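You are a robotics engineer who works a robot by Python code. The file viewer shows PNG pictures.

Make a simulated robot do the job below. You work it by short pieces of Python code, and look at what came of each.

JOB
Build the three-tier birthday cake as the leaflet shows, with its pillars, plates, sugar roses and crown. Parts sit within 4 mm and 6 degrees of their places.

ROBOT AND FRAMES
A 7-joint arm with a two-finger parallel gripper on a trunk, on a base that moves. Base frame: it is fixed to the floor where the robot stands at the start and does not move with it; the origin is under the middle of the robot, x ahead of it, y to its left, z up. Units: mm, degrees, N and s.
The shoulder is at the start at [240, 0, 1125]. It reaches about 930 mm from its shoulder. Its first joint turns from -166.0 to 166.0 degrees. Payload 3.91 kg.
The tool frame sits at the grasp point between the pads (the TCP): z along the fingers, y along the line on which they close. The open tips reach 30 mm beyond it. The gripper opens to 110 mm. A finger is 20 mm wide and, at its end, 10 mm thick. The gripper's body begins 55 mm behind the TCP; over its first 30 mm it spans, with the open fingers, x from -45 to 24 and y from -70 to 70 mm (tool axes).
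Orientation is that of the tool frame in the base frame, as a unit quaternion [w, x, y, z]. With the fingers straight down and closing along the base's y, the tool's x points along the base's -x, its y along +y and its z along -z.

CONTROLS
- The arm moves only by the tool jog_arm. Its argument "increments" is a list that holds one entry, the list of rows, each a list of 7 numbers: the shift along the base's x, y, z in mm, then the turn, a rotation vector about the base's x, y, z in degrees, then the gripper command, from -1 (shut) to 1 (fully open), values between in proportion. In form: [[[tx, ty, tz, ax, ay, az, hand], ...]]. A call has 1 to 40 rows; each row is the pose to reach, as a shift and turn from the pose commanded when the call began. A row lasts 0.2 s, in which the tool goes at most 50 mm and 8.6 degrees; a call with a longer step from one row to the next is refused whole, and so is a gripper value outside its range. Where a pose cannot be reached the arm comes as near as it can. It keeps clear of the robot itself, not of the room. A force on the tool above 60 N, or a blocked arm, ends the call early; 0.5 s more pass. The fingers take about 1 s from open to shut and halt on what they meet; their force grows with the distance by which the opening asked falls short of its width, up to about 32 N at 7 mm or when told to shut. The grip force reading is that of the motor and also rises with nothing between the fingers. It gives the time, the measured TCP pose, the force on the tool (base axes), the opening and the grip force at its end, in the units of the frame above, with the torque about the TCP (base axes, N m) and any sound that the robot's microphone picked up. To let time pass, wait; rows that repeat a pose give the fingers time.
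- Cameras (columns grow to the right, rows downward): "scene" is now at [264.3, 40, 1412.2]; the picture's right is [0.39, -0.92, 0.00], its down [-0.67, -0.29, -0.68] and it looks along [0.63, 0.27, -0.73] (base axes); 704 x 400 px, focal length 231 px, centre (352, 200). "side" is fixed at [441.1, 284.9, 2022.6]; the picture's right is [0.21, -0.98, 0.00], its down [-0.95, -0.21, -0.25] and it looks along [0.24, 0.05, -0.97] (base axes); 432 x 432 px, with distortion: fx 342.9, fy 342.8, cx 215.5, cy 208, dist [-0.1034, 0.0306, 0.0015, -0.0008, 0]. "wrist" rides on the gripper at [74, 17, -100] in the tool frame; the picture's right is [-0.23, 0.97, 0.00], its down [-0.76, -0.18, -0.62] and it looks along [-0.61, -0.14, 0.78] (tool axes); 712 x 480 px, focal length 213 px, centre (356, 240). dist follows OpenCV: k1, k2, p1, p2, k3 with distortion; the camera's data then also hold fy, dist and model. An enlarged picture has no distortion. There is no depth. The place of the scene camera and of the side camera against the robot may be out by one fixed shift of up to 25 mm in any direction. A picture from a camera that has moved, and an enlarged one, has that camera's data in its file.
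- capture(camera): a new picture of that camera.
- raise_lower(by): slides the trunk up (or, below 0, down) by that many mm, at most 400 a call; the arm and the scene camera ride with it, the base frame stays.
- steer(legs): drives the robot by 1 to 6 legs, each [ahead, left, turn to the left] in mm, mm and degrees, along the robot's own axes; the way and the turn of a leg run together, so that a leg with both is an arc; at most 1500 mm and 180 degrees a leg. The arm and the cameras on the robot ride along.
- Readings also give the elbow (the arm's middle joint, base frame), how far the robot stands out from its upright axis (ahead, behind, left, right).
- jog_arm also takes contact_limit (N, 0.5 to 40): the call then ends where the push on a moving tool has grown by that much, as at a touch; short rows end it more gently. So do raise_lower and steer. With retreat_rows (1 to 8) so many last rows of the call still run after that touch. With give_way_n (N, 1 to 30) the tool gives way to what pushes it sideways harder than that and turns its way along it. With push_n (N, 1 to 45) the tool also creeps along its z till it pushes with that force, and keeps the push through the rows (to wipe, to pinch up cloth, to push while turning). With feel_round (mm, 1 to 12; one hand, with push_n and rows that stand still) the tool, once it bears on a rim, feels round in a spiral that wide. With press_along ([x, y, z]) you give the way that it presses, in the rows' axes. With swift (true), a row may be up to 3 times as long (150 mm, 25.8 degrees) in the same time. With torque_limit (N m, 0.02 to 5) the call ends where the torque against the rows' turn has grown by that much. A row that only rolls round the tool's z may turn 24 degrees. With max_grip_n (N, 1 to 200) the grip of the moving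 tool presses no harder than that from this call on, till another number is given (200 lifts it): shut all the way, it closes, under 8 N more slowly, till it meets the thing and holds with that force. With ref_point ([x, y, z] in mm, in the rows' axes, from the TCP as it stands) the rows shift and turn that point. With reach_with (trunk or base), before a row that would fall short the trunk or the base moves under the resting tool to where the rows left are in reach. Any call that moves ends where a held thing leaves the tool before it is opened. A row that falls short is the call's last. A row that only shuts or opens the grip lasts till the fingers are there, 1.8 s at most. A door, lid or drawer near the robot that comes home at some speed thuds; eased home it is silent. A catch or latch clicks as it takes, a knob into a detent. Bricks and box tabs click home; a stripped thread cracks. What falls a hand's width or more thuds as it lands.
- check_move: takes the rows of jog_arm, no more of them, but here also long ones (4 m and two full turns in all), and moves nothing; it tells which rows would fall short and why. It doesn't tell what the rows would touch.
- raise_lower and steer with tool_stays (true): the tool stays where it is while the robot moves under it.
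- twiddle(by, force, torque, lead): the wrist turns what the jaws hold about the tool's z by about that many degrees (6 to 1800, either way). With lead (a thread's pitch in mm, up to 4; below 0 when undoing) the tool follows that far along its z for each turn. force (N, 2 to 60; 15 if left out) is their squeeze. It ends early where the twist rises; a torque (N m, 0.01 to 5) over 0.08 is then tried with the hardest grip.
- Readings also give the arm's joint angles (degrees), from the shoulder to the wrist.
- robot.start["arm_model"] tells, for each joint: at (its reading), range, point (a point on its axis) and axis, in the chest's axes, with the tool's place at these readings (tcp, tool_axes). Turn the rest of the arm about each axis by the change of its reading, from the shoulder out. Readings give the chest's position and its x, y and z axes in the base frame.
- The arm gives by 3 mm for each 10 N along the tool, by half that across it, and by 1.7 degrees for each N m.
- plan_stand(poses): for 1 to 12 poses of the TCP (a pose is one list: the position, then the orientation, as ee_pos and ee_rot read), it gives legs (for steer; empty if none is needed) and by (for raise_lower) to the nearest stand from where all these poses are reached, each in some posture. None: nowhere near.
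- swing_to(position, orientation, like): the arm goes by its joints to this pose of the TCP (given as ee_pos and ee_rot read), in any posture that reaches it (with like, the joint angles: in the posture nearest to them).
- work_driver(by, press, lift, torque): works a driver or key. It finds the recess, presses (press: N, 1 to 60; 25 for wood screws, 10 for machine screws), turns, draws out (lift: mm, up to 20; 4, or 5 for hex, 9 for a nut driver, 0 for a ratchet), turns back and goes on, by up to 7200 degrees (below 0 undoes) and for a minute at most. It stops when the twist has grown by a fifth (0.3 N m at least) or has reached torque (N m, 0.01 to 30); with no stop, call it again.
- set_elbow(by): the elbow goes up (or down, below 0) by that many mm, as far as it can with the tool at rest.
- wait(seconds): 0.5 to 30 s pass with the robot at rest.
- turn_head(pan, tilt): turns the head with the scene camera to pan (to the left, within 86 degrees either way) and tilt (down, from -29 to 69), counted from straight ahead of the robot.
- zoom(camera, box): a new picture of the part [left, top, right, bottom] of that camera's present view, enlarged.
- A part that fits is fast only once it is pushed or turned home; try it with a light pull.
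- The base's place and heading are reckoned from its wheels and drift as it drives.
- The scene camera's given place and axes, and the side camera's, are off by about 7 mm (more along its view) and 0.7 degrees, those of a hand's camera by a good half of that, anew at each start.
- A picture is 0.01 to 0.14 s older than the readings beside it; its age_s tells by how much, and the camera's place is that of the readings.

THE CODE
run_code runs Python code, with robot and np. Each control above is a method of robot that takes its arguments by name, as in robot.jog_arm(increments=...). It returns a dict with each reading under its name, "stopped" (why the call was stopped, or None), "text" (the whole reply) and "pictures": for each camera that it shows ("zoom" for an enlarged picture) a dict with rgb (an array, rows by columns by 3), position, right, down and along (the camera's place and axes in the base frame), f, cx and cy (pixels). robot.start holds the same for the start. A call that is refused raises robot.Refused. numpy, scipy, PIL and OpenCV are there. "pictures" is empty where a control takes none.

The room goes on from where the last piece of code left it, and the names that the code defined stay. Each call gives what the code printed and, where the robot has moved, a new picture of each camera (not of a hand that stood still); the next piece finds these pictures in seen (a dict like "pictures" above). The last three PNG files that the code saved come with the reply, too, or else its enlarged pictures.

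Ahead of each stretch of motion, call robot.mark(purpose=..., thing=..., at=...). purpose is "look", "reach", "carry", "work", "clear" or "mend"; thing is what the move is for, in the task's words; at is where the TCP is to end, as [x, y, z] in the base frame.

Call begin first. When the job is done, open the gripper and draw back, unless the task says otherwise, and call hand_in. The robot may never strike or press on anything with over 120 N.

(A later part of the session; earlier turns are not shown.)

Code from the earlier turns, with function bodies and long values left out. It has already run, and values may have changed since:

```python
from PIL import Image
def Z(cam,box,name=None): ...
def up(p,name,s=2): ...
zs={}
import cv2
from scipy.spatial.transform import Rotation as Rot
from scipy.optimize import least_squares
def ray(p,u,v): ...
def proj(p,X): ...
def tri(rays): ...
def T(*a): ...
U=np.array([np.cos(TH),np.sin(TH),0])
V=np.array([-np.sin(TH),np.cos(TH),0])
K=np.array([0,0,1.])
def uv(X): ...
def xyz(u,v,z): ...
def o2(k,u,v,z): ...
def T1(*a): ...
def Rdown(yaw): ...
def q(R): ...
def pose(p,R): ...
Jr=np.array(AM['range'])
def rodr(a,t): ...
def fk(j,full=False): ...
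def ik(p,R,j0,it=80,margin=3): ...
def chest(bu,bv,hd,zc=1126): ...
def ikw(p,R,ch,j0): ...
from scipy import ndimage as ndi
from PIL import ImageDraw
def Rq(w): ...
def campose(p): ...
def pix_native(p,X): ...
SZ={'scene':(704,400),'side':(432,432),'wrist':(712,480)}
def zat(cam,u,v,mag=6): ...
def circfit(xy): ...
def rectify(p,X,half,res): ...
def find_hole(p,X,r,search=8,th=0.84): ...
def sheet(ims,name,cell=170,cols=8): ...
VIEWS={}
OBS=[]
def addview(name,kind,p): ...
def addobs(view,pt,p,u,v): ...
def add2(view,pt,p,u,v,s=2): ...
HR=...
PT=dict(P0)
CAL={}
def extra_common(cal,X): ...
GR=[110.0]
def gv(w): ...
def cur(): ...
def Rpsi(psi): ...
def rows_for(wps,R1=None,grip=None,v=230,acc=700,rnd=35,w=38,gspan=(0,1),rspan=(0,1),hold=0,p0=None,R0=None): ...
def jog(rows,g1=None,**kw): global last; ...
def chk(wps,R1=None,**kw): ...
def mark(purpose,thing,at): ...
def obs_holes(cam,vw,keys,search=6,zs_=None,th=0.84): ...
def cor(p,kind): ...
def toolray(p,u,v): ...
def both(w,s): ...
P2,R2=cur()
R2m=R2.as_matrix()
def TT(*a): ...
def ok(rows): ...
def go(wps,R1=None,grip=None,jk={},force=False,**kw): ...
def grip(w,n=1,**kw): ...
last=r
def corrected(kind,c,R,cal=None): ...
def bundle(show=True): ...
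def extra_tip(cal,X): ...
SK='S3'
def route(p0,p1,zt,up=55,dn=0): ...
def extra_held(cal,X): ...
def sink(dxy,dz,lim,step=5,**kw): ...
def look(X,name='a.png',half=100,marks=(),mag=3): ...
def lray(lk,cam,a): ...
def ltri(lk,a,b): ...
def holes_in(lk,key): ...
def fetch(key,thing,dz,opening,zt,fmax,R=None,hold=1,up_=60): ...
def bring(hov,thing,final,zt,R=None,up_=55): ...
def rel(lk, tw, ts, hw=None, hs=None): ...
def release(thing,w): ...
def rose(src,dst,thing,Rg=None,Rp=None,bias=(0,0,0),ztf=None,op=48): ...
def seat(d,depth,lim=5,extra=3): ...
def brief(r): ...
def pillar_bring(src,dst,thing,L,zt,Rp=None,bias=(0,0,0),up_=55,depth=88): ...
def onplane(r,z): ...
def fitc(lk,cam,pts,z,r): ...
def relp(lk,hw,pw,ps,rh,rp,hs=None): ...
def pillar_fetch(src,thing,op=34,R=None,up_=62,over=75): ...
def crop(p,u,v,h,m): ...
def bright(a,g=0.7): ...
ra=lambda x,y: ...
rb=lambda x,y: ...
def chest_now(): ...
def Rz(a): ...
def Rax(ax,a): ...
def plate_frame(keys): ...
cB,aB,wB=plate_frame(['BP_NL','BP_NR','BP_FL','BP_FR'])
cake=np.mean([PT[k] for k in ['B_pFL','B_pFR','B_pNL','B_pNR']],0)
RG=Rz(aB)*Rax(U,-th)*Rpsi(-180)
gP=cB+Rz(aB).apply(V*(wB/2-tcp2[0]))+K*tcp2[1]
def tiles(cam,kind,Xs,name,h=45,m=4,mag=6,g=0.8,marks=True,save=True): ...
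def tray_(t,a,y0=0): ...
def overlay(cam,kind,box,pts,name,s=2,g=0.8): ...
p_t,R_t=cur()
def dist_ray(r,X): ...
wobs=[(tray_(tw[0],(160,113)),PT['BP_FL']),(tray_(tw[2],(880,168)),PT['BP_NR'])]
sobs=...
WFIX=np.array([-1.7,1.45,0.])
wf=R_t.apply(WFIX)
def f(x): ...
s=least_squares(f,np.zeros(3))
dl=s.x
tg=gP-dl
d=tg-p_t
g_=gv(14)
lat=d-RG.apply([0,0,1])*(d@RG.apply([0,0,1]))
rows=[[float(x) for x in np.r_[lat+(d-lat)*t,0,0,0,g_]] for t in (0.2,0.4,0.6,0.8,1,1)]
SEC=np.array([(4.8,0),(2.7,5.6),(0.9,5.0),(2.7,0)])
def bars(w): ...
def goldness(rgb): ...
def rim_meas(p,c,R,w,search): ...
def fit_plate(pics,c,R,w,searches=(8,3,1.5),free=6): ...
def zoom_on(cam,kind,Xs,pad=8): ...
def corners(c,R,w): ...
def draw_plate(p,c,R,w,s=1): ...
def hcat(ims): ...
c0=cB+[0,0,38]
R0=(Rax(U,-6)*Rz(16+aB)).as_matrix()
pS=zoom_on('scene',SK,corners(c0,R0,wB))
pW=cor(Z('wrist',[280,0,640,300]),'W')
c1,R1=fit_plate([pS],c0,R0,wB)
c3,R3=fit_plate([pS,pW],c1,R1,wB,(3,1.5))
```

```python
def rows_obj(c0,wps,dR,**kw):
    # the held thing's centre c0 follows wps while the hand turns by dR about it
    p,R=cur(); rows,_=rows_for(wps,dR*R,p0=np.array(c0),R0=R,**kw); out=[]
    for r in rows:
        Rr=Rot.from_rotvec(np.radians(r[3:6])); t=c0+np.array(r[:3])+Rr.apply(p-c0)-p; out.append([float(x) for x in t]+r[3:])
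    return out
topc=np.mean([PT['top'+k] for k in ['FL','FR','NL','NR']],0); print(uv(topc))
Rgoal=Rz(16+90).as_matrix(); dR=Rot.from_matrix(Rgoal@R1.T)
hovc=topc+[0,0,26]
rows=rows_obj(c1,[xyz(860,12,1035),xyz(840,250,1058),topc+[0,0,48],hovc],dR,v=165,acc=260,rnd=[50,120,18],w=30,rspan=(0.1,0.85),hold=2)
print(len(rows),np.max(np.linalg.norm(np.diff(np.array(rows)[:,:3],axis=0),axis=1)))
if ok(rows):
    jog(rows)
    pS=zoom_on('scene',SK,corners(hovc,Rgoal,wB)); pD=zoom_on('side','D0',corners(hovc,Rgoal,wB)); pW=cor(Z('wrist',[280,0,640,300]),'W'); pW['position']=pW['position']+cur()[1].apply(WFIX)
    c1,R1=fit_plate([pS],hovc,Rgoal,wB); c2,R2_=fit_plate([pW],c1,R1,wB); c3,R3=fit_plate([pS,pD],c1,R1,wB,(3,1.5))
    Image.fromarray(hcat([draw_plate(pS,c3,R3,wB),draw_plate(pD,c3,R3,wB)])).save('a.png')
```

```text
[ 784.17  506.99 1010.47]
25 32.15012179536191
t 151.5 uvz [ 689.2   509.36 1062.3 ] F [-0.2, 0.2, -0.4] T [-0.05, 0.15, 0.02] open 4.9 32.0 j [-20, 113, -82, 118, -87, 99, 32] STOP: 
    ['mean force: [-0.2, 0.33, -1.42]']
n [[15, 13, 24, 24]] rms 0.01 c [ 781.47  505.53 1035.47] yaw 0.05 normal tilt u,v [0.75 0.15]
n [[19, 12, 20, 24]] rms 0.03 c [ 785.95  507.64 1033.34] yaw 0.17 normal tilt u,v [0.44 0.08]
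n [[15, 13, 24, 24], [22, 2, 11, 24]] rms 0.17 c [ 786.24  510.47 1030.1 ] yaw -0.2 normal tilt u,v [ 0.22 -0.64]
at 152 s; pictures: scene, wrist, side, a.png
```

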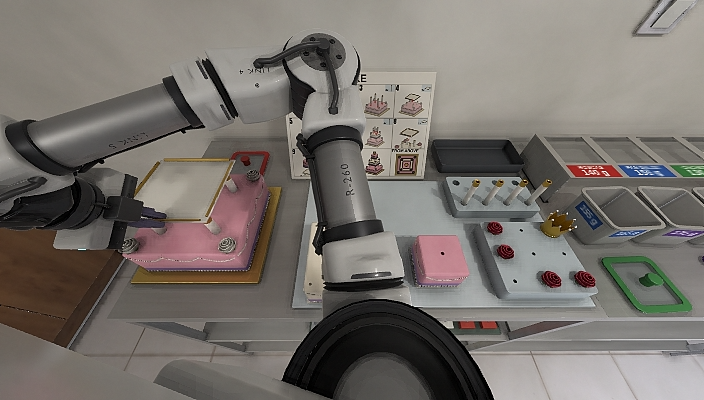

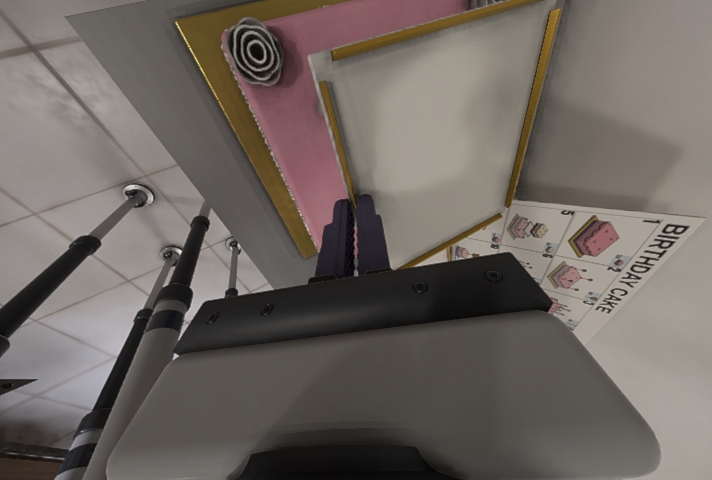

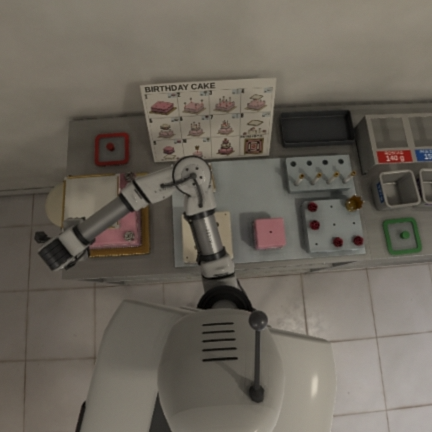

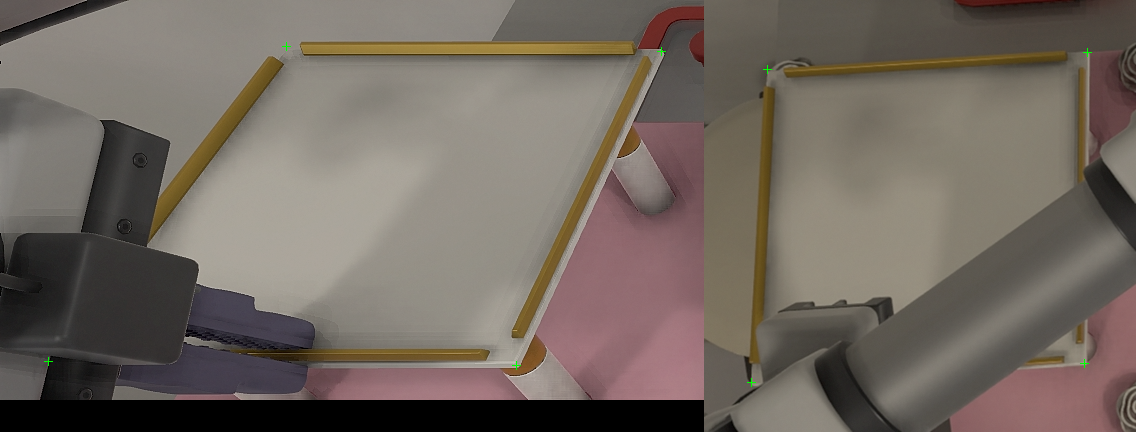

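```python
for w_ in [173.0,173.6,174.2,174.8]:
    print('w',w_)
    a,Ra=fit_plate([pS],c1,R1,w_,(3,1.5)); b,Rb=fit_plate([pD],c3,R1,w_,(3,1.5)); cw,Rw=fit_plate([pW],c2,R2_,w_,(3,1.5)); j_,Rj=fit_plate([pS,pD],c3,R1,w_,(3,1.5))
    X,e=tri([(pS['position'],(a-pS['position'])/np.linalg.norm(a-pS['position'])),(pD['position'],(b-pD['position'])/np.linalg.norm(b-pD['position']))]); print('   centre by rays',uv(X),np.round(e,2))
cs=corners(c3,R3,wB)
ts,i1=tiles('scene',SK,cs,'',h=30,m=6,save=False); td,i2=tiles('side','D0',cs,'',h=30,m=6,save=False)
Image.fromarray(np.concatenate([i1,i2],0)).save('b.png')
```

```text
w 173.0
n [[15, 13, 24, 24]] rms 0.02 c [ 781.37  505.44 1035.57] yaw 0.05 normal tilt u,v [0.75 0.16]
n [[22, 3, 11, 24]] rms 0.04 c [ 782.55  506.35 1040.83] yaw -0.04 normal tilt u,v [0.67 0.19]
n [[19, 12, 20, 24]] rms 0.03 c [ 785.92  507.66 1033.36] yaw 0.17 normal tilt u,v [0.44 0.08]
n [[15, 13, 24, 24], [22, 2, 11, 24]] rms 0.15 c [ 786.27  510.51 1030.05] yaw -0.21 normal tilt u,v [ 0.22 -0.65]
   centre by rays [ 785.42  509.9  1030.95] [0.02 0.02]
w 173.6
n [[15, 13, 24, 24]] rms 0.02 c [ 782.48  506.68 1034.3 ] yaw 0.05 normal tilt u,v [0.76 0.16]
n [[22, 3, 11, 24]] rms 0.03 c [ 783.55  507.57 1037.41] yaw -0.03 normal tilt u,v [0.71 0.2 ]
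n [[19, 12, 20, 24]] rms 0.02 c [ 786.38  507.38 1032.9 ] yaw 0.17 normal tilt u,v [0.45 0.07]
n [[15, 14, 24, 24], [22, 3, 11, 24]] rms 0.15 c [ 785.86  510.11 1030.57] yaw -0.13 normal tilt u,v [ 0.36 -0.39]
   centre by rays [ 785.42  509.9  1030.96] [0.02 0.02]
w 174.2
n [[15, 13, 24, 24]] rms 0.02 c [ 783.63  507.96 1033.  ] yaw 0.05 normal tilt u,v [0.76 0.15]
n [[22, 3, 11, 24]] rms 0.03 c [ 784.64  508.9  1033.71] yaw -0.03 normal tilt u,v [0.7  0.17]
n [[19, 12, 20, 24]] rms 0.03 c [ 786.81  507.11 1032.45] yaw 0.18 normal tilt u,v [0.45 0.07]
n [[15, 14, 24, 24], [22, 3, 11, 24]] rms 0.09 c [ 785.58  509.9  1030.87] yaw -0.05 normal tilt u,v [ 0.51 -0.13]
   centre by rays [ 785.42  509.91 1030.96] [0.03 0.03]
w 174.8
n [[15, 14, 24, 24]] rms 0.01 c [ 784.81  509.27 1031.65] yaw 0.05 normal tilt u,v [0.75 0.15]
n [[22, 3, 11, 24]] rms 0.04 c [ 785.61  510.1  1030.4 ] yaw -0.03 normal tilt u,v [0.71 0.21]
n [[19, 12, 20, 24]] rms 0.03 c [ 787.24  506.83 1031.99] yaw 0.17 normal tilt u,v [0.45 0.08]
n [[15, 13, 24, 24], [23, 3, 11, 24]] rms 0.04 c [ 785.34  509.78 1031.08] yaw 0.03 normal tilt u,v [0.67 0.1 ]
   centre by rays [ 785.42  509.91 1030.97] [0.02 0.02]
at 152 s; pictures: b.png
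```

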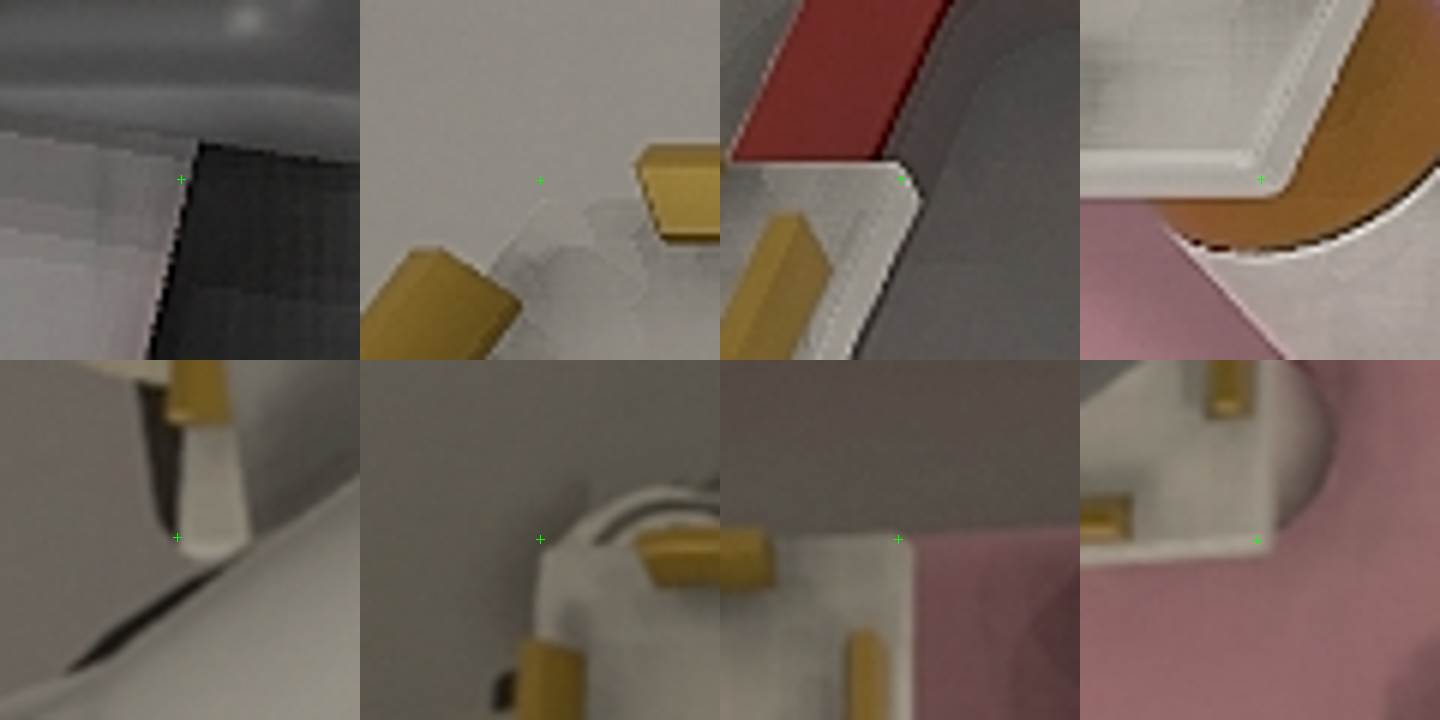

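```python
wE=174.9
def plate_now(c,R,w,name='a.png'):
    pS=zoom_on('scene',SK,corners(c,R,w)); pD=zoom_on('side','D0',corners(c,R,w))
    a,Ra=fit_plate([pS],c,R,w,(5,2,1.5)); b,Rb=fit_plate([pS,pD],a,Ra,w,(2.5,1.5))
    Image.fromarray(hcat([draw_plate(pS,b,Rb,w),draw_plate(pD,b,Rb,w)])).save(name); return b,Rb
c1,R1=fit_plate([pS,pD],c3,R1,wE,(3,1.5))
dR=Rot.from_matrix(Rgoal@R1.T); tgt=np.r_[topc[:2],c1[2]-2]
rows=rows_obj(c1,[tgt],dR,v=15,hold=2); jog(rows)
c1,R1=plate_now(tgt,Rgoal,wE); print('plate-top centre',uv(c1-topc))
```

```text
n [[15, 13, 24, 24], [23, 3, 11, 24]] rms 0.05 c [ 785.29  509.76 1031.11] yaw 0.03 normal tilt u,v [0.7  0.14]
t 152.4 uvz [ 687.18  506.3  1057.7 ] F [-1.3, -0.6, -1.8] T [-0.05, 0.13, -0.02] open 4.9 32.1 j [-19, 113, -83, 119, -87, 99, 33] STOP: 
    ['mean force: [0.32, 0.15, -1.54]']
n [[14, 15, 24, 24]] rms 0.03 c [ 783.35  505.49 1029.71] yaw -0.38 normal tilt u,v [ 0.3  -0.13]
n [[14, 15, 24, 24], [24, 2, 11, 24]] rms 0.06 c [ 783.64  505.88 1029.3 ] yaw -0.39 normal tilt u,v [ 0.25 -0.17]
plate-top centre [-0.53 -1.11 18.84]
at 152 s; pictures: scene, wrist, side, a.png
```

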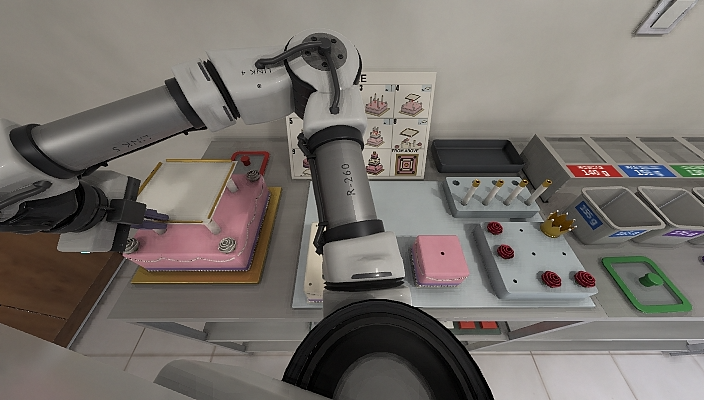

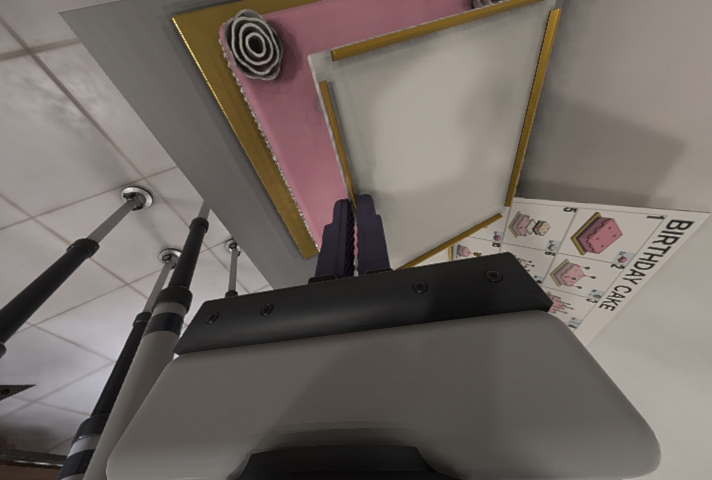

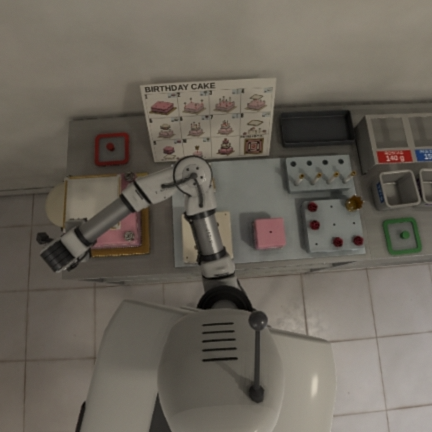

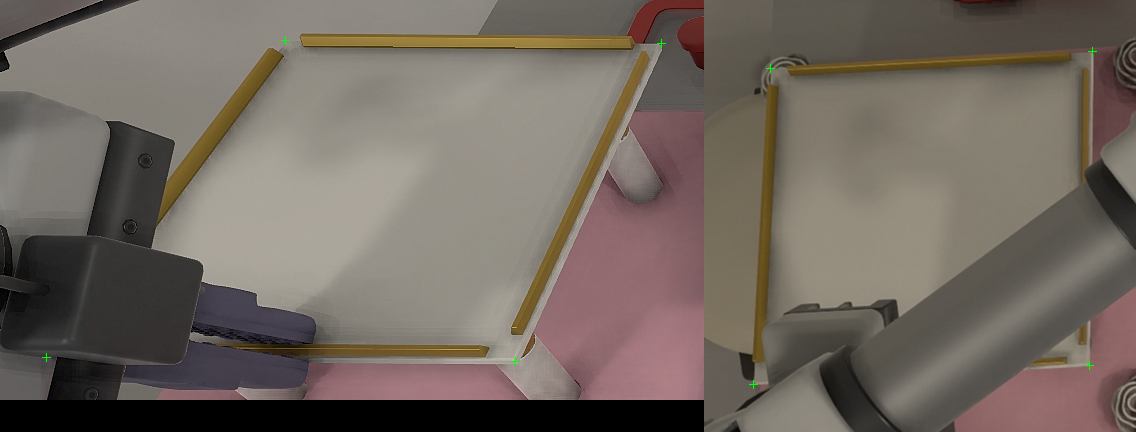

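```python
def obj_rows(c0,shift,dR,dzs):
    p,R=cur(); t=c0+shift+dR.apply(p-c0)-p; rv=np.degrees(dR.as_rotvec())
    return [[float(x) for x in np.r_[t-K*z,rv,gv(GR[0])]] for z in dzs]
dR=Rot.from_rotvec(Rot.from_matrix(Rgoal@R1.T).as_rotvec()*0.8); sh=np.r_[(topc-c1)[:2]*0.8,0]
z0=cur()[0][2]
jog(obj_rows(c1,sh,dR,[0.5,2,4,6,8,10,12,14,16,18]),contact_limit=3); dz=z0-cur()[0][2]; print('down',dz)
c1,R1=plate_now(c1+sh-K*dz,Rgoal,wE); print('plate-top centre',uv(c1-topc))
```

```text
t 155.1 uvz [ 687.96  506.49 1042.5 ] F [0.1, 0.5, -1.3] T [-0.03, 0.1, -0.01] open 4.8 31.9 j [-20, 112, -84, 120, -89, 98, 33] STOP: stopped in row 10: the force on the tool changed by as much 
down 15.200000000000045
n [[12, 15, 24, 24]] rms 0.01 c [ 784.3   507.76 1014.97] yaw 0.21 normal tilt u,v [-0.7 -0.1]
n [[12, 15, 24, 24], [24, 2, 11, 24]] rms 0.06 c [ 784.07  507.51 1015.22] yaw 0.24 normal tilt u,v [-0.69 -0.03]
plate-top centre [-0.1   0.52  4.75]
at 155 s; pictures: scene, wrist, side, a.png
```

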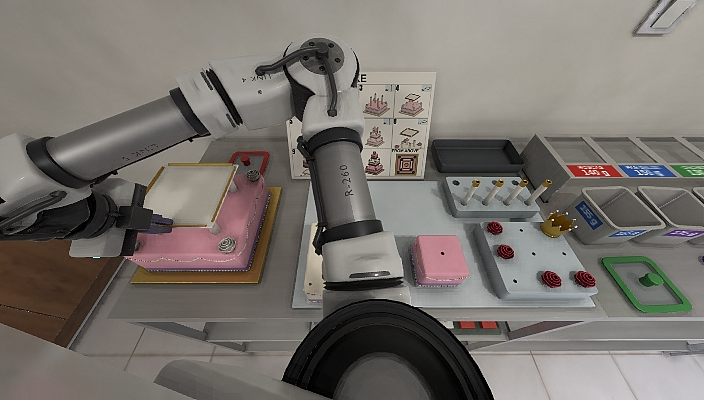

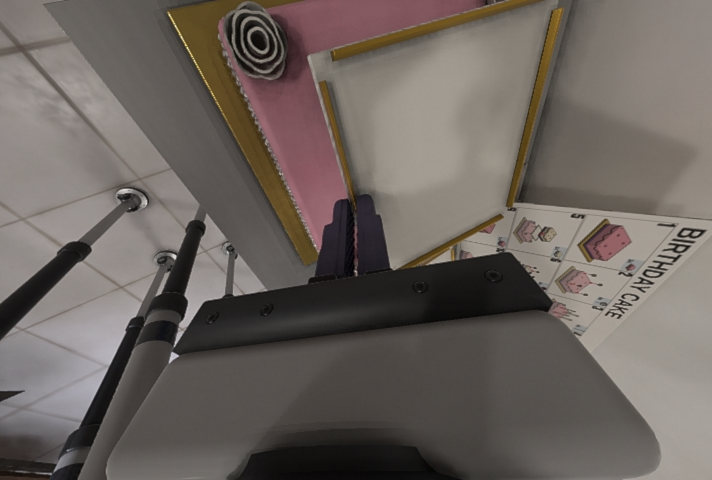

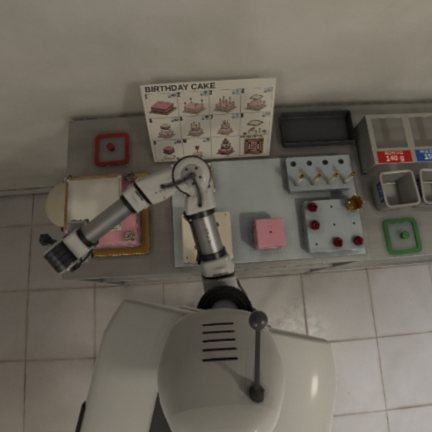

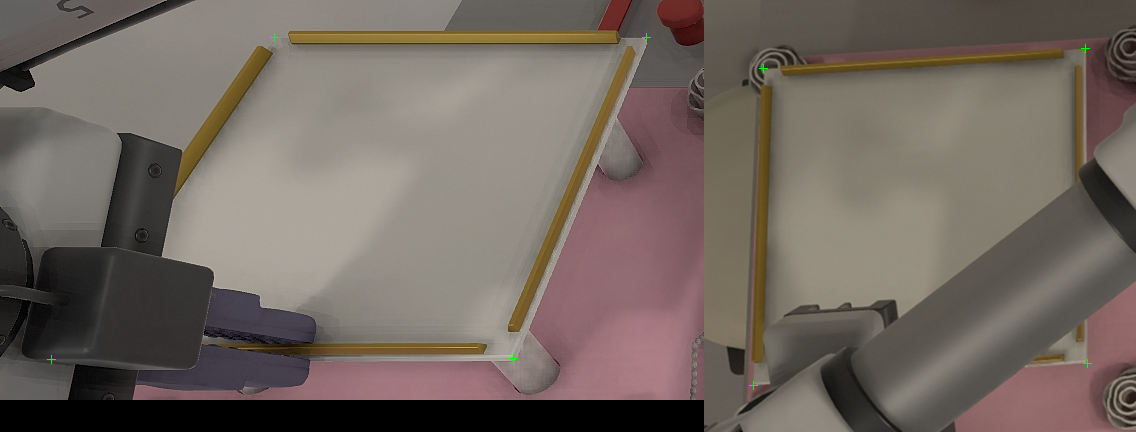

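```python
p,R=cur(); back=p-R.apply([0,0,45])
mark('clear','large plate',back)
grip(15)
go([back],None,v=120,acc=350,hold=1)
c1,R1=plate_now(c1-K,Rgoal,wE); print('plate-top centre',uv(c1-topc)); print(last['text'])
```

```text
t 155.9 uvz [ 688.08  506.56 1042.4 ] F [0.2, 1.0, -0.2] T [0.0, 0.01, -0.02] open 14.8 0.1 j [-20, 112, -84, 120, -89, 98, 33] STOP: 
    ['mean force: [0.16, 0.0, -0.16]']
t 157.1 uvz [ 667.71  506.99 1084.2 ] F [0.4, -0.2, 0.3] T [-0.01, 0.0, 0.0] open 14.8 0.0 j [-21, 116, -80, 118, -84, 101, 34] STOP: 
n [[19, 22, 24, 24]] rms 0.02 c [ 784.01  507.01 1014.3 ] yaw -0.0 normal tilt u,v [ 0.16 -0.03]
n [[19, 22, 24, 24], [22, 2, 8, 24]] rms 0.04 c [ 784.11  507.14 1014.15] yaw -0.01 normal tilt u,v [ 0.14 -0.04]
plate-top centre [-0.06  0.15  3.68]
clock: 157.1
ee_pos: [502.1, 671.4, 1084.2]
ee_rot: [0.131, 0.587, 0.78, 0.175]
wrist_force: [0.4, -0.2, 0.3]
wrist_torque: [-0.01, 0.0, 0.0]
opening: 14.8
finger_force: 0.0
joint angles: [-20.6, 115.6, -79.7, 118.4, -83.6, 100.7, 33.6]
elbow: [678.1, 396.0, 1273.9]
joints allow a turn about the tool's z of: [140.0, -200.0]
trunk travel left (down, up): [-630.0, 53.0]
robot x, y, heading: [153.8, 245.7, 0.5]
stands out: [606.0, 340.0, 510.0, 340.0]
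chest position: [291.4, 246.9, 1114.5]
chest axes: [[1.0, 0.0093, 0.0], [-0.0093, 1.0, 0.0], [0.0, 0.0, 1.0]]
head pan, tilt: [14.9, 51.9]
at 157 s; pictures: scene, wrist, side, a.png
```

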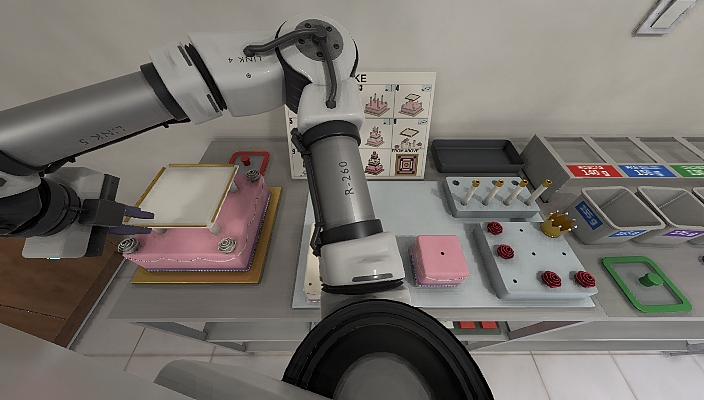

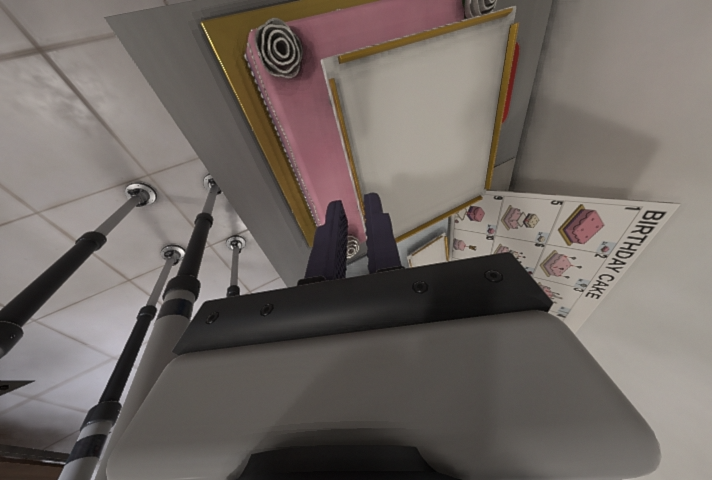

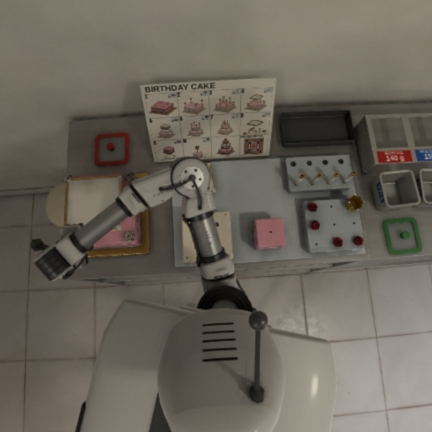

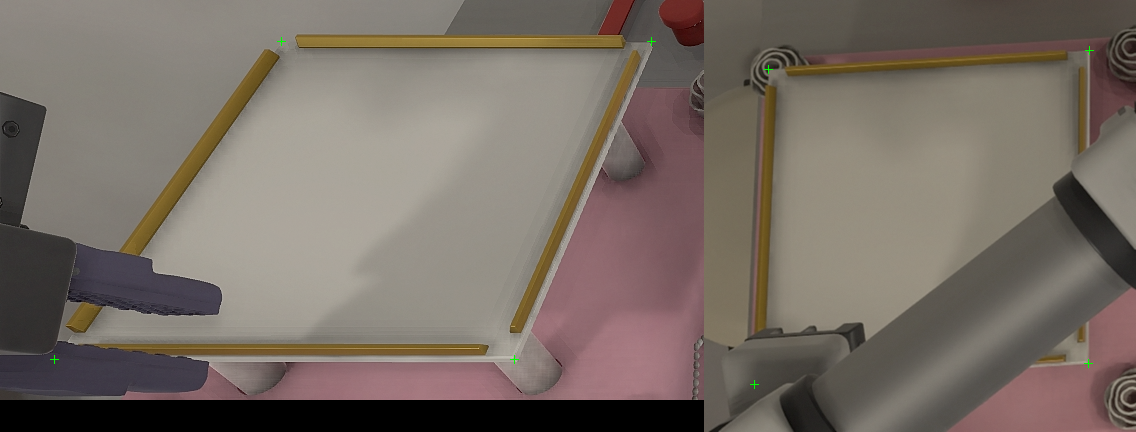

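```python
PL1=c1.copy()
pc=cor(zs['w2_f2'],'Wa'); Rw=Rot.from_rotvec(CAL['Wa'][3:]/1000)
for a in [(218,76),(247,67),(280,61),(305,68),(330,105),(352,178),(413,178),(435,220),(462,295),(510,345),(568,455)]:
    o_,d=ray(cor(zs['w2_f2'],'W'),*a); o_=R2m.T@(o_-P2)+WFIX; d=R2m.T@d; X=o_+d*(9.6-o_[0])/d[0]; print(a,'thick',round(X[1]-30.2,1),'z',round(X[2],1))
cM=np.mean([PT[k] for k in HR if k[:2]=='M_'],0); print('mid',uv(cM),plate_frame(['M_rNL','M_rNR','M_rFL','M_rFR'])[1:])
print('card NL,NR'); a=TT(('s_m1','S0',217,555),('d_m1','D0',153,772)); b=TT(('s_m1','S0',1097,652),('d_m1','D0',725,735)); print(np.linalg.norm(a-b))
print('tray',uv(PT['tray_NL'])); print('counter corner'); TT(('s_edge','S0',33,206),('d_edge','D0',110,420))
RS=Rax(V,-90)*Rpsi(-90); print(uv(RS.apply([0,0,1])),uv(RS.apply([0,1,0])),uv(RS.apply([1,0,0])))
keyp=[('pre',xyz(540,162,917)),('pick',xyz(589,162,917)),('lift',xyz(589,162,1085)),('mid',xyz(620,340,1090)),('over',xyz(665,507,1080)),('place',xyz(665,507,1057)),('back',xyz(625,507,1057)),('push',xyz(680,507,1045))]
def evalstand(su,sv,hd,zc,show=False):
    Rc=Rz(hd).as_matrix(); c=xyz(su,sv,zc)-Rc@[100,0,0]; j=np.array(last['joint angles']); worst=1e9; E=0
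    j,e=ikw(xyz(560,330,1080),Rax(V,-60)*Rpsi(-90),(c,Rc),j)
    for nm,p in keyp:
        j,e=ikw(p,RS,(c,Rc),j); x,R,pts,_=fk(j,True); el=pts[3]; m=np.minimum(j-Jr[:,0],Jr[:,1]-j).min(); E=max(E,e); worst=min(worst,m,(el[0]+140-110)/3)
        if show: print(nm,j.round(),round(e,1),'elbow robot',(el+[140,0,0]).round(),'uvz',uv(c+Rc@el).round())
    return round(worst),round(E)
for su in [200,150,100]:
    print(su,[(sv,evalstand(su,sv,0.5,1114)) for sv in [60,133,200,270,340]])
```

```text
(218, 76) thick 4.3 z 27.1
(247, 67) thick 7.5 z 27.8
(280, 61) thick 11.1 z 27.5
(305, 68) thick 13.2 z 24.7
(330, 105) thick 13.8 z 15.6
(352, 178) thick 12.7 z 1.2
(413, 178) thick 17.7 z -0.9
(435, 220) thick 17.6 z -8.1
(462, 295) thick 16.6 z -19.2
(510, 345) thick 18.0 z -26.3
(568, 455) thick 17.9 z -38.7
mid [672.27 162.5  955.58] (np.float64(0.020702504348159408), np.float64(130.16742120200178))
card NL,NR
[592.97 242.62 881.09] [0.2 0.2]
[593.07  82.75 881.28] [0.2 0.2]
159.86247539658982
tray [589.14 277.12 864.05]
counter corner
[569.1  670.26 854.51] [0.5 0.5]
[ 1. -0. -0.] [ 0. -0.  1.] [0. 1. 0.]
200 [(60, (3, 128)), (133, (3, 188)), (200, (3, 261)), (270, (-19, 338)), (340, (-14, 186))]
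150 [(60, (3, 82)), (133, (3, 133)), (200, (3, 188)), (270, (-5, 88)), (340, (3, 117))]
100 [(60, (3, 69)), (133, (3, 107)), (200, (3, 138)), (270, (3, 77)), (340, (3, 98))]
at 157 s; pictures: none, as the robot has not moved
```

```python
evalstand(150,133,0.5,1114,True)
rng=np.random.default_rng(0)
def sols(p,R,ch,n=40):
    out=[]
    for i in range(n):
        j0=Jr[:,0]+(Jr[:,1]-Jr[:,0])*rng.uniform(0.1,0.9,7); j,e=ikw(p,R,ch,j0)
        if e<0.5: out.append(j)
    return out
Rc=Rz(0.5).as_matrix(); ch=(xyz(120,250,1114)-Rc@[100,0,0],Rc)
for nm,p in [keyp[1],keyp[5]]:
    print(nm)
    for j in sorted(sols(p,RS,ch),key=lambda j:j[0])[:16]: print(j.round(),(fk(j,True)[2][3]+[140,0,0]).round())
```

```text
pre [  -7.  118. -144.  144. -161.  112.   79.] 101.8 elbow robot [566.  61. 145.] uvz [ 480.  105. 1259.]
pick [  -3.  120. -144.  144. -161.  110.   74.] 79.0 elbow robot [565.  36. 154.] uvz [ 473.   80. 1268.]
lift [  44.  121. -110.  144. -161.   88.   43.] 133.2 elbow robot [ 489. -196.  175.] uvz [ 337. -122. 1289.]
mid [   7.  121. -110.  136. -161.  101.   36.] 1.5 elbow robot [556.  -8. 175.] uvz [ 453.   41. 1289.]
over [ -18.  112. -114.  107. -158.   99.   28.] 0.1 elbow robot [551. 137. 124.] uvz [ 486.  182. 1238.]
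place [ -19.  110. -116.  106. -160.  100.   30.] 0.0 elbow robot [553. 143. 110.] uvz [ 490.  187. 1224.]
back [ -20.  110. -114.  111. -158.  106.   31.] 0.0 elbow robot [550. 150. 112.] uvz [ 488.  195. 1226.]
push [ -20.  109. -117.  104. -161.   98.   30.] 0.2 elbow robot [555. 145. 102.] uvz [ 493.  189. 1216.]
pick
[-135.   16.  144.  135.   38.  -43.   49.] [ 202.   67. -354.]
[-121.   20.  133.  135.   40.  -47.   43.] [ 209.  100. -346.]
[-121.   20.  133.  135.   40.  -47.   43.] [ 209.  102. -346.]
[ -99.   34.  120.  135. -137.   58. -153.] [ 241.  191. -307.]
[-97. -63.  61. 135. 142.  43.  -1.] [ 307. -307. -179.]
[-92.  42. 118. 135.  43. -64.  19.] [ 264.  230. -279.]
[-91.  43. 118. 135.  43. -65.  19.] [ 266.  233. -276.]
[ -85.   51.  118.  135. -138.   71. -169.] [ 295.  268. -237.]
[-81. -41.  62. 135. 161.  31. -38.] [ 237. -226. -282.]
[-81. -41.  62. 135. 161.  31. -38.] [ 237. -226. -282.]
[-81. -41.  62. 135. 161.  31. -38.] [ 237. -226. -282.]
[-78. -37.  61. 135. -13. -29. 133.] [ 227. -204. -298.]
[-76.  66. 120. 135.  38. -82.  -2.] [ 349.  304. -163.]
[ -70.   75.  123.  135. -146.   89.  169.] [ 388.  312. -109.]
[ -70.   75.  123.  135. -146.   89.  169.] [ 388.  312. -109.]
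[-66. -27.  56. 135.   3. -28. 109.] [ 208. -145. -330.]
place
[-112.   70.   87.  118.  -14.  -22.   33.] [ 143.  327. -121.]
[-112.   67.   85.  118.  -20.  -23.   41.] [ 147.  321. -139.]
[-112.   84.   95.  118.   11.  -22.   -4.] [138. 344. -44.]
[-112.   86.   96.  118.   15.  -23.   -9.] [138. 346. -31.]
[-112.   63.   82.  118.  -25.  -25.   49.] [ 153.  313. -160.]
[-111.   60.   80.  118.  150.   26. -123.] [ 159.  305. -177.]
[-103.   40.   62.  118.  137.   39.  -93.] [ 216.  247. -263.]
[-100.   37.   58.  118.  136.   41.  -89.] [ 229.  235. -275.]
[-56.  23.   3. 118. -44. -59. 115.] [ 340.  143. -317.]
[-53.  23.  -0. 118. 136.  60. -64.] [ 346.  138. -317.]
[-50.  23.  -3. 118. -44. -61. 117.] [ 351.  135. -317.]
[-39.  24. -15. 118. 137.  64. -60.] [ 371.  120. -315.]
[-29.  26. -27. 118. 138.  67. -56.] [ 393.  104. -311.]
[-22.  28. -36. 118. -40. -70. 127.] [ 411.   91. -305.]
[-14.  31. -46. 118. -39. -73. 131.] [ 435.   74. -295.]
[  -5.  120. -122.  118. -161.   92.   40.] [557.  58. 164.]
at 157 s; pictures: none, as the robot has not moved
```

```python
RS2=Rax(U,180)*RS
def evalstand(su,sv,hd,zc,R,j0,show=False):
    Rc=Rz(hd).as_matrix(); c=xyz(su,sv,zc)-Rc@[100,0,0]; j=np.array(j0,float); worst=1e9; E=0; j6=1e9
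    for nm,p in keyp:
        j,e=ikw(p,R,(c,Rc),j); x,_,pts,_=fk(j,True); el=pts[3]; m=np.minimum(j-Jr[:,0],Jr[:,1]-j).min(); E=max(E,e); worst=min(worst,m,(el[0]+140-110)/3); j6=min(j6,abs(j[5]))
        if show: print(nm,j.round(),round(e,1),'elbow robot',(el+[140,0,0]).round(),'uvz',uv(c+Rc@el).round())
    return round(worst),round(E),round(j6)
for R,j7 in [(RS,90),(RS2,-90)]:
  for su in [150,100,50,0]:
    print(j7,su,[(sv,evalstand(su,sv,0.5,1114,R,[50,70,-80,110,0,-55,j7])) for sv in [60,133,200,270]])
evalstand(80,200,0.5,1114,RS,[50,70,-80,110,0,-55,90],True); print(); evalstand(80,200,0.5,1114,RS2,[50,70,-80,110,0,-55,-90],True)
```

```text
90 150 [(60, (3, 55, 35)), (133, (3, 88, 46)), (200, (3, 89, 30)), (270, (3, 52, 21))]
90 100 [(60, (5, 0, 30)), (133, (3, 4, 40)), (200, (3, 3, 32)), (270, (6, 0, 25))]
90 50 [(60, (11, 0, 41)), (133, (11, 0, 37)), (200, (11, 0, 33)), (270, (14, 0, 27))]
90 0 [(60, (7, 0, 43)), (133, (13, 0, 35)), (200, (18, 0, 32)), (270, (21, 0, 27))]
-90 150 [(60, (3, 55, 35)), (133, (3, 88, 46)), (200, (3, 89, 30)), (270, (3, 53, 21))]
-90 100 [(60, (5, 0, 30)), (133, (3, 4, 40)), (200, (3, 3, 32)), (270, (6, 0, 25))]
-90 50 [(60, (14, 0, 41)), (133, (11, 0, 37)), (200, (11, 0, 33)), (270, (14, 0, 27))]
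-90 0 [(60, (23, 0, 43)), (133, (20, 0, 35)), (200, (20, 0, 32)), (270, (23, 0, 27))]
pre [ 108.   30. -130.  138.  -17.  -33.  127.] 0.0 elbow robot [ 216. -160. -324.] uvz [ 14.  52. 790.]
pick [  96.   23. -116.  131.  -11.  -33.  120.] 0.1 elbow robot [ 258. -127. -338.] uvz [ 63.  73. 776.]
lift [ 52.  31. -67. 141.   4. -62. 116.] 0.0 elbow robot [ 387. -135. -302.] uvz [186.  30. 812.]
mid [ 17.  39. -64. 131. -21. -77. 133.] 0.0 elbow robot [ 480.  -39. -268.] uvz [301.  98. 846.]
over [-10.  51. -60. 106. -30. -81. 146.] 0.2 elbow robot [ 520.   83. -213.] uvz [372. 205. 901.]
place [-10.  49. -62. 106. -33. -79. 148.] 0.0 elbow robot [ 513.   77. -225.] uvz [363. 201. 889.]
back [ -9.  46. -64. 112. -35. -84. 146.] 0.0 elbow robot [ 502.   74. -238.] uvz [353. 201. 876.]
push [ -9.  49. -62. 103. -33. -77. 150.] 0.0 elbow robot [ 513.   76. -225.] uvz [363. 200. 889.]

pre [ 108.   30. -130.  138.  -17.  -33.  -53.] 0.0 elbow robot [ 216. -160. -324.] uvz [ 15.  52. 790.]
pick [  96.   23. -116.  131.  -11.  -33.  -60.] 0.1 elbow robot [ 258. -127. -338.] uvz [ 63.  73. 776.]
lift [ 52.  31. -66. 141.   4. -62. -64.] 0.0 elbow robot [ 387. -135. -301.] uvz [186.  30. 813.]
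mid [ 17.  40. -64. 131. -21. -77. -47.] 0.0 elbow robot [ 480.  -39. -268.] uvz [301.  99. 846.]
over [-11.  51. -60. 106. -30. -81. -34.] 0.2 elbow robot [ 520.   83. -213.] uvz [372. 205. 901.]
place [-10.  49. -62. 106. -33. -79. -32.] 0.0 elbow robot [ 513.   77. -225.] uvz [363. 202. 889.]
back [ -9.  46. -64. 112. -35. -84. -34.] 0.0 elbow robot [ 502.   74. -238.] uvz [353. 201. 876.]
push [ -9.  49. -62. 103. -33. -77. -30.] 0.0 elbow robot [ 513.   76. -225.] uvz [363. 201. 889.]
at 157 s; pictures: none, as the robot has not moved
```

```python
def floormap(p,u0=-1300,u1=700,v0=-900,v1=1300,res=3):
    uu,vv=np.meshgrid(np.arange(u1,u0,-res),np.arange(v1,v0,-res),indexing='ij'); Pw=uu[...,None]*U+vv[...,None]*V
    px=proj(p,Pw).astype(np.float32); px[((Pw-p['position'])@p['along'])<1]=-9
    im=Image.fromarray(cv2.remap(p['rgb'],px[...,0],px[...,1],cv2.INTER_LINEAR)); d=ImageDraw.Draw(im)
    for (bu,bv),col in [((215,194),'yellow'),((-190,290),'lime')]:
        x,y=(v1-bv)/res,(u1-bu)/res; r=340/res; d.ellipse([x-r,y-r,x+r,y+r],outline=col)
    return np.array(im)
pw=cor(robot.capture(camera='wrist')['pictures']['wrist'],'W')
Image.fromarray(floormap(pw)).save('a.png')
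```

```text
at 157 s; pictures: a.png
```

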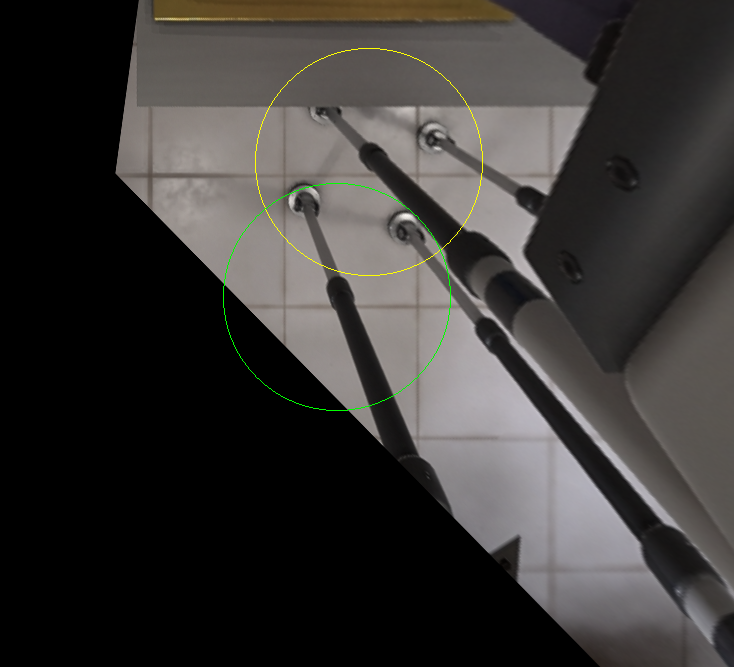

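```python
c_,R_=corrected(*VIEWS['W8'])
for a in [(158,229),(112,187),(30,185)]:
    d=R_@[(a[0]-356)/212.9,(a[1]-240)/212.9,1]; print('floor pt',uv(c_-d*c_[2]/d[2]).round())
c_now,Rc=chest_now(); chN=(c_now+Rc@[-420,0,0],Rc); jn=np.array(last['joint angles'])
for R,j7 in [(RS,90),(RS2,-90)]:
  for j0 in [[50,70,-80,110,0,-55,j7],[30,45,-40,120,-10,-55,j7]]:
    je,e=ikw(xyz(470,162,925),R,chN,j0); print('end',je.round(),round(e,1),(fk(je,True)[2][3]+[140,0,0]).round())
    print([uv(chN[0]+Rc@fk(jn+(je-jn)*t)[0]).round().astype(int).tolist() for t in np.linspace(0,1,9)])
```

```text
floor pt [-760.  188.    0.]
floor pt [-781.  496.    0.]
floor pt [-1225.   613.     0.]
end [ 117.   35. -130.  141.   -6.  -28.  122.] 0.0 [ 178. -181. -307.]
[[264, 619, 1084], [297, 557, 988], [299, 512, 936], [308, 489, 925], [345, 462, 937], [401, 410, 953], [450, 328, 956], [472, 238, 944], [470, 162, 925]]
end [ 45. -24. -33. 141.  42. -47.  44.] 0.0 [ 171.   95. -342.]
[[264, 619, 1084], [195, 619, 1048], [158, 619, 1110], [204, 592, 1212], [318, 511, 1281], [441, 385, 1268], [514, 257, 1173], [518, 176, 1041], [470, 162, 925]]
end [ 117.   35. -130.  141.   -6.  -29.  -58.] 0.0 [ 178. -181. -307.]
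[[264, 619, 1084], [297, 557, 988], [299, 512, 936], [308, 489, 925], [345, 463, 938], [401, 410, 953], [450, 328, 956], [472, 238, 944], [470, 162, 925]]
end [  45.  -24.  -33.  141.   42.  -47. -136.] 0.0 [ 171.   95. -342.]
[[264, 619, 1084], [195, 619, 1048], [158, 619, 1110], [204, 592, 1212], [318, 511, 1281], [441, 385, 1268], [514, 257, 1173], [518, 176, 1041], [470, 162, 925]]
at 157 s; pictures: none, as the robot has not moved
```

```python
mark('reach','middle tier',xyz(589,162.5,918))
last=robot.steer(legs=[[-420,0,0]]); brief(last); print(last['robot x, y, heading'],last['chest position'])
c_now,Rc=chest_now(); jn=np.array(last['joint angles']); pe=xyz(495,162.5,922)
je,e=ikw(pe,RS2,(c_now,Rc),[60,70,-85,110,0,-55,-90]); print(je.round(),e,(fk(je,True)[2][3]+[140,0,0]).round())
print([uv(c_now+Rc@fk(jn+(je-jn)*t)[0]).round().astype(int).tolist() for t in np.linspace(0,1,9)])
last=robot.swing_to(position=[float(x) for x in pe],orientation=q(RS2),like=[float(x) for x in je]); brief(last); print(uv(last['elbow']),last['chest position'])
```

```text
t 159.8 uvz [ 265.3   616.46 1083.8 ] F [-0.6, 0.0, -0.1] T [0.02, -0.03, -0.02] open 14.8 0.0 j [-21, 116, -80, 118, -84, 101, 34] STOP: 
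[-267.8, 240.8, 0.0] [-128.3, 241.3, 1115.2]
[ 111.   32. -125.  138.   -6.  -29.  -59.] 0.01636255572958901 [ 206. -171. -317.]
[[266, 615, 1084], [296, 560, 992], [298, 522, 943], [312, 502, 935], [356, 475, 949], [418, 419, 964], [470, 333, 964], [496, 239, 946], [495, 163, 922]]
t 164.0 uvz [494.01 163.15 921.8 ] F [0.1, 1.1, 0.6] T [0.01, 0.02, 0.01] open 14.8 0.0 j [84, 63, -121, 138, -39, -45, -2] STOP: 
[ 12.66 -73.02 935.9 ] [-128.5, 242.3, 1115.2]
at 164 s; pictures: scene, wrist, side
```

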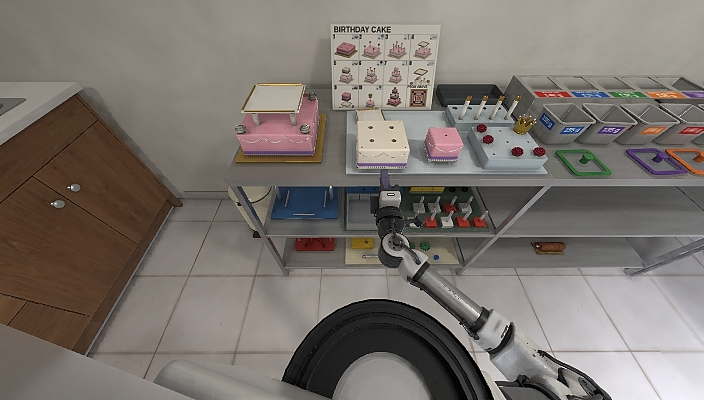

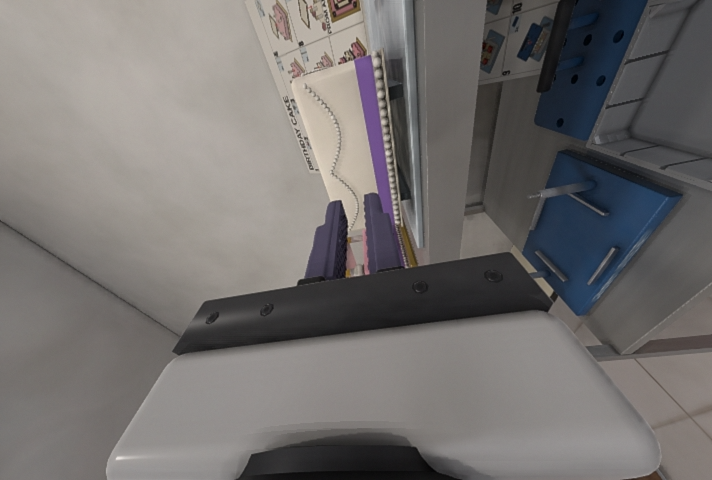

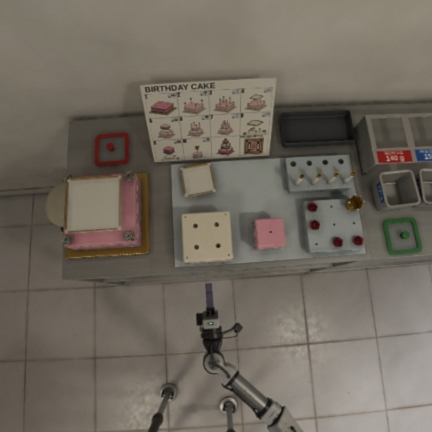

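```python
DR=[Rot.identity(),np.zeros(3)]
def cur():
    return DR[0].apply(np.array(last['ee_pos'],float))+DR[1],DR[0]*Rq(last['ee_rot'])
def cor(p,kind):
    d=dict(p)
    if kind=='D0': c,R=corrected(*VIEWS['D0'])
    else:
        c,R=corrected(kind,*campose(p))
        if kind in('W',SK): c=DR[0].apply(c)+DR[1]; R=DR[0].as_matrix()@R
    d.update(position=c,right=R[:,0],down=R[:,1],along=R[:,2]); return d
def to_robot(rows): 
    Ri=DR[0].inv(); return [[float(x) for x in np.r_[Ri.apply(r[:3]),Ri.apply(r[3:6]),r[6]]] for r in rows]
def jog(rows,g1=None,**kw):
    global last
    last=robot.jog_arm(increments=[to_robot(rows)],**kw); GR[0]=(rows[-1][6]+1)*55; brief(last); return last
def brief(r):
    p=DR[0].apply(np.array(r['ee_pos'],float))+DR[1]; print('t',r['clock'],'uvz',uv(p),'F',r['wrist_force'],'T',r['wrist_torque'],'open',r['opening'],r['finger_force'],'j',np.round(r['joint angles']).astype(int).tolist(),'STOP:' ,(r['stopped'] or '')[:60])
    ex=[l for l in r['text'].split('\n') if l.split(':')[0] not in('clock','ee_pos','ee_rot','wrist_force','wrist_torque','opening','finger_force','joint angles','elbow','trunk travel left (down, up)','robot x, y, heading','stands out','chest position','chest axes','head pan, tilt',"joints allow a turn about the tool's z of") and l!=r['stopped']]
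    if ex: print('   ',ex)
def see_holes(cam,kind,pts,search=8,th=0.84,tol=0.7):
    # pts: name -> (place, radius); returns name -> place seen on the same level
    p0=cor(robot.capture(camera=cam)['pictures'][cam],kind); out={}; W,H=SZ[cam]
    for k,(X,r) in pts.items():
        u,v=pix_native(p0,X); dist=(X-p0['position'])@p0['along']
        if not(5<u<W-5 and 5<v<H-5) or dist<20: continue
        need=(r+search+3)*2.6*p0['f']/dist*np.linalg.norm(X-p0['position'])/dist
        p=cor(zat(cam,u,v,min(6,H/need)),kind); Xh,rad,sd,im=find_hole(p,X,r,search=search,th=th)
        if Xh is not None and sd<0.3 and abs(rad-r)<tol: out[k]=Xh
    return out
print('side cam as reported',robot.capture(camera='side')['pictures']['side']['position'])
MK=[k for k in HR if k[:2]=='M_']
o=see_holes('scene',SK,{k:(PT[k],HR[k]) for k in MK+['T_h','h31']},search=14)
for k in o: print(k,uv(o[k]-PT[k]))
o2=see_holes('side','D0',{k:(PT[k],HR[k]) for k in MK+['T_h']},search=5); print({k:uv(o2[k]-PT[k])[:2].round(1).tolist() for k in o2})
pW=cor(Z('wrist',[280,30,460,280]),'W'); Image.fromarray(bright(pW['rgb'],0.7)).resize((1424,960),Image.LANCZOS).save('a.png')
pS=cor(Z('scene',[220,70,480,200]),SK); up(pS,'b.png')
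```

```text
side cam as reported [ 441.1  284.8 2022.6]
M_rFL [-1.01 -4.88  0.  ]
M_rFR [-1.78 -4.51  0.  ]
M_rNL [-0.37 -4.28  0.  ]
M_rNR [-1.16 -3.99  0.  ]
M_pFL [-0.97 -4.67  0.  ]
M_pFR [-1.34 -4.48  0.  ]
M_pNL [-0.66 -4.28  0.  ]
M_pNR [-1.06 -4.17  0.  ]
T_h [-1.97 -4.05  0.  ]
h31 [-2.87 -3.38  0.  ]
{'M_rFL': [0.1, 0.2], 'M_rFR': [0.1, 0.1], 'M_rNL': [-0.0, 0.0], 'M_rNR': [0.0, 0.1], 'M_pFL': [0.1, 0.1], 'M_pFR': [-0.0, 0.0], 'M_pNL': [-0.1, 0.0], 'M_pNR': [0.0, 0.2], 'T_h': [-0.2, 0.1]}
at 164 s; pictures: a.png, b.png
```

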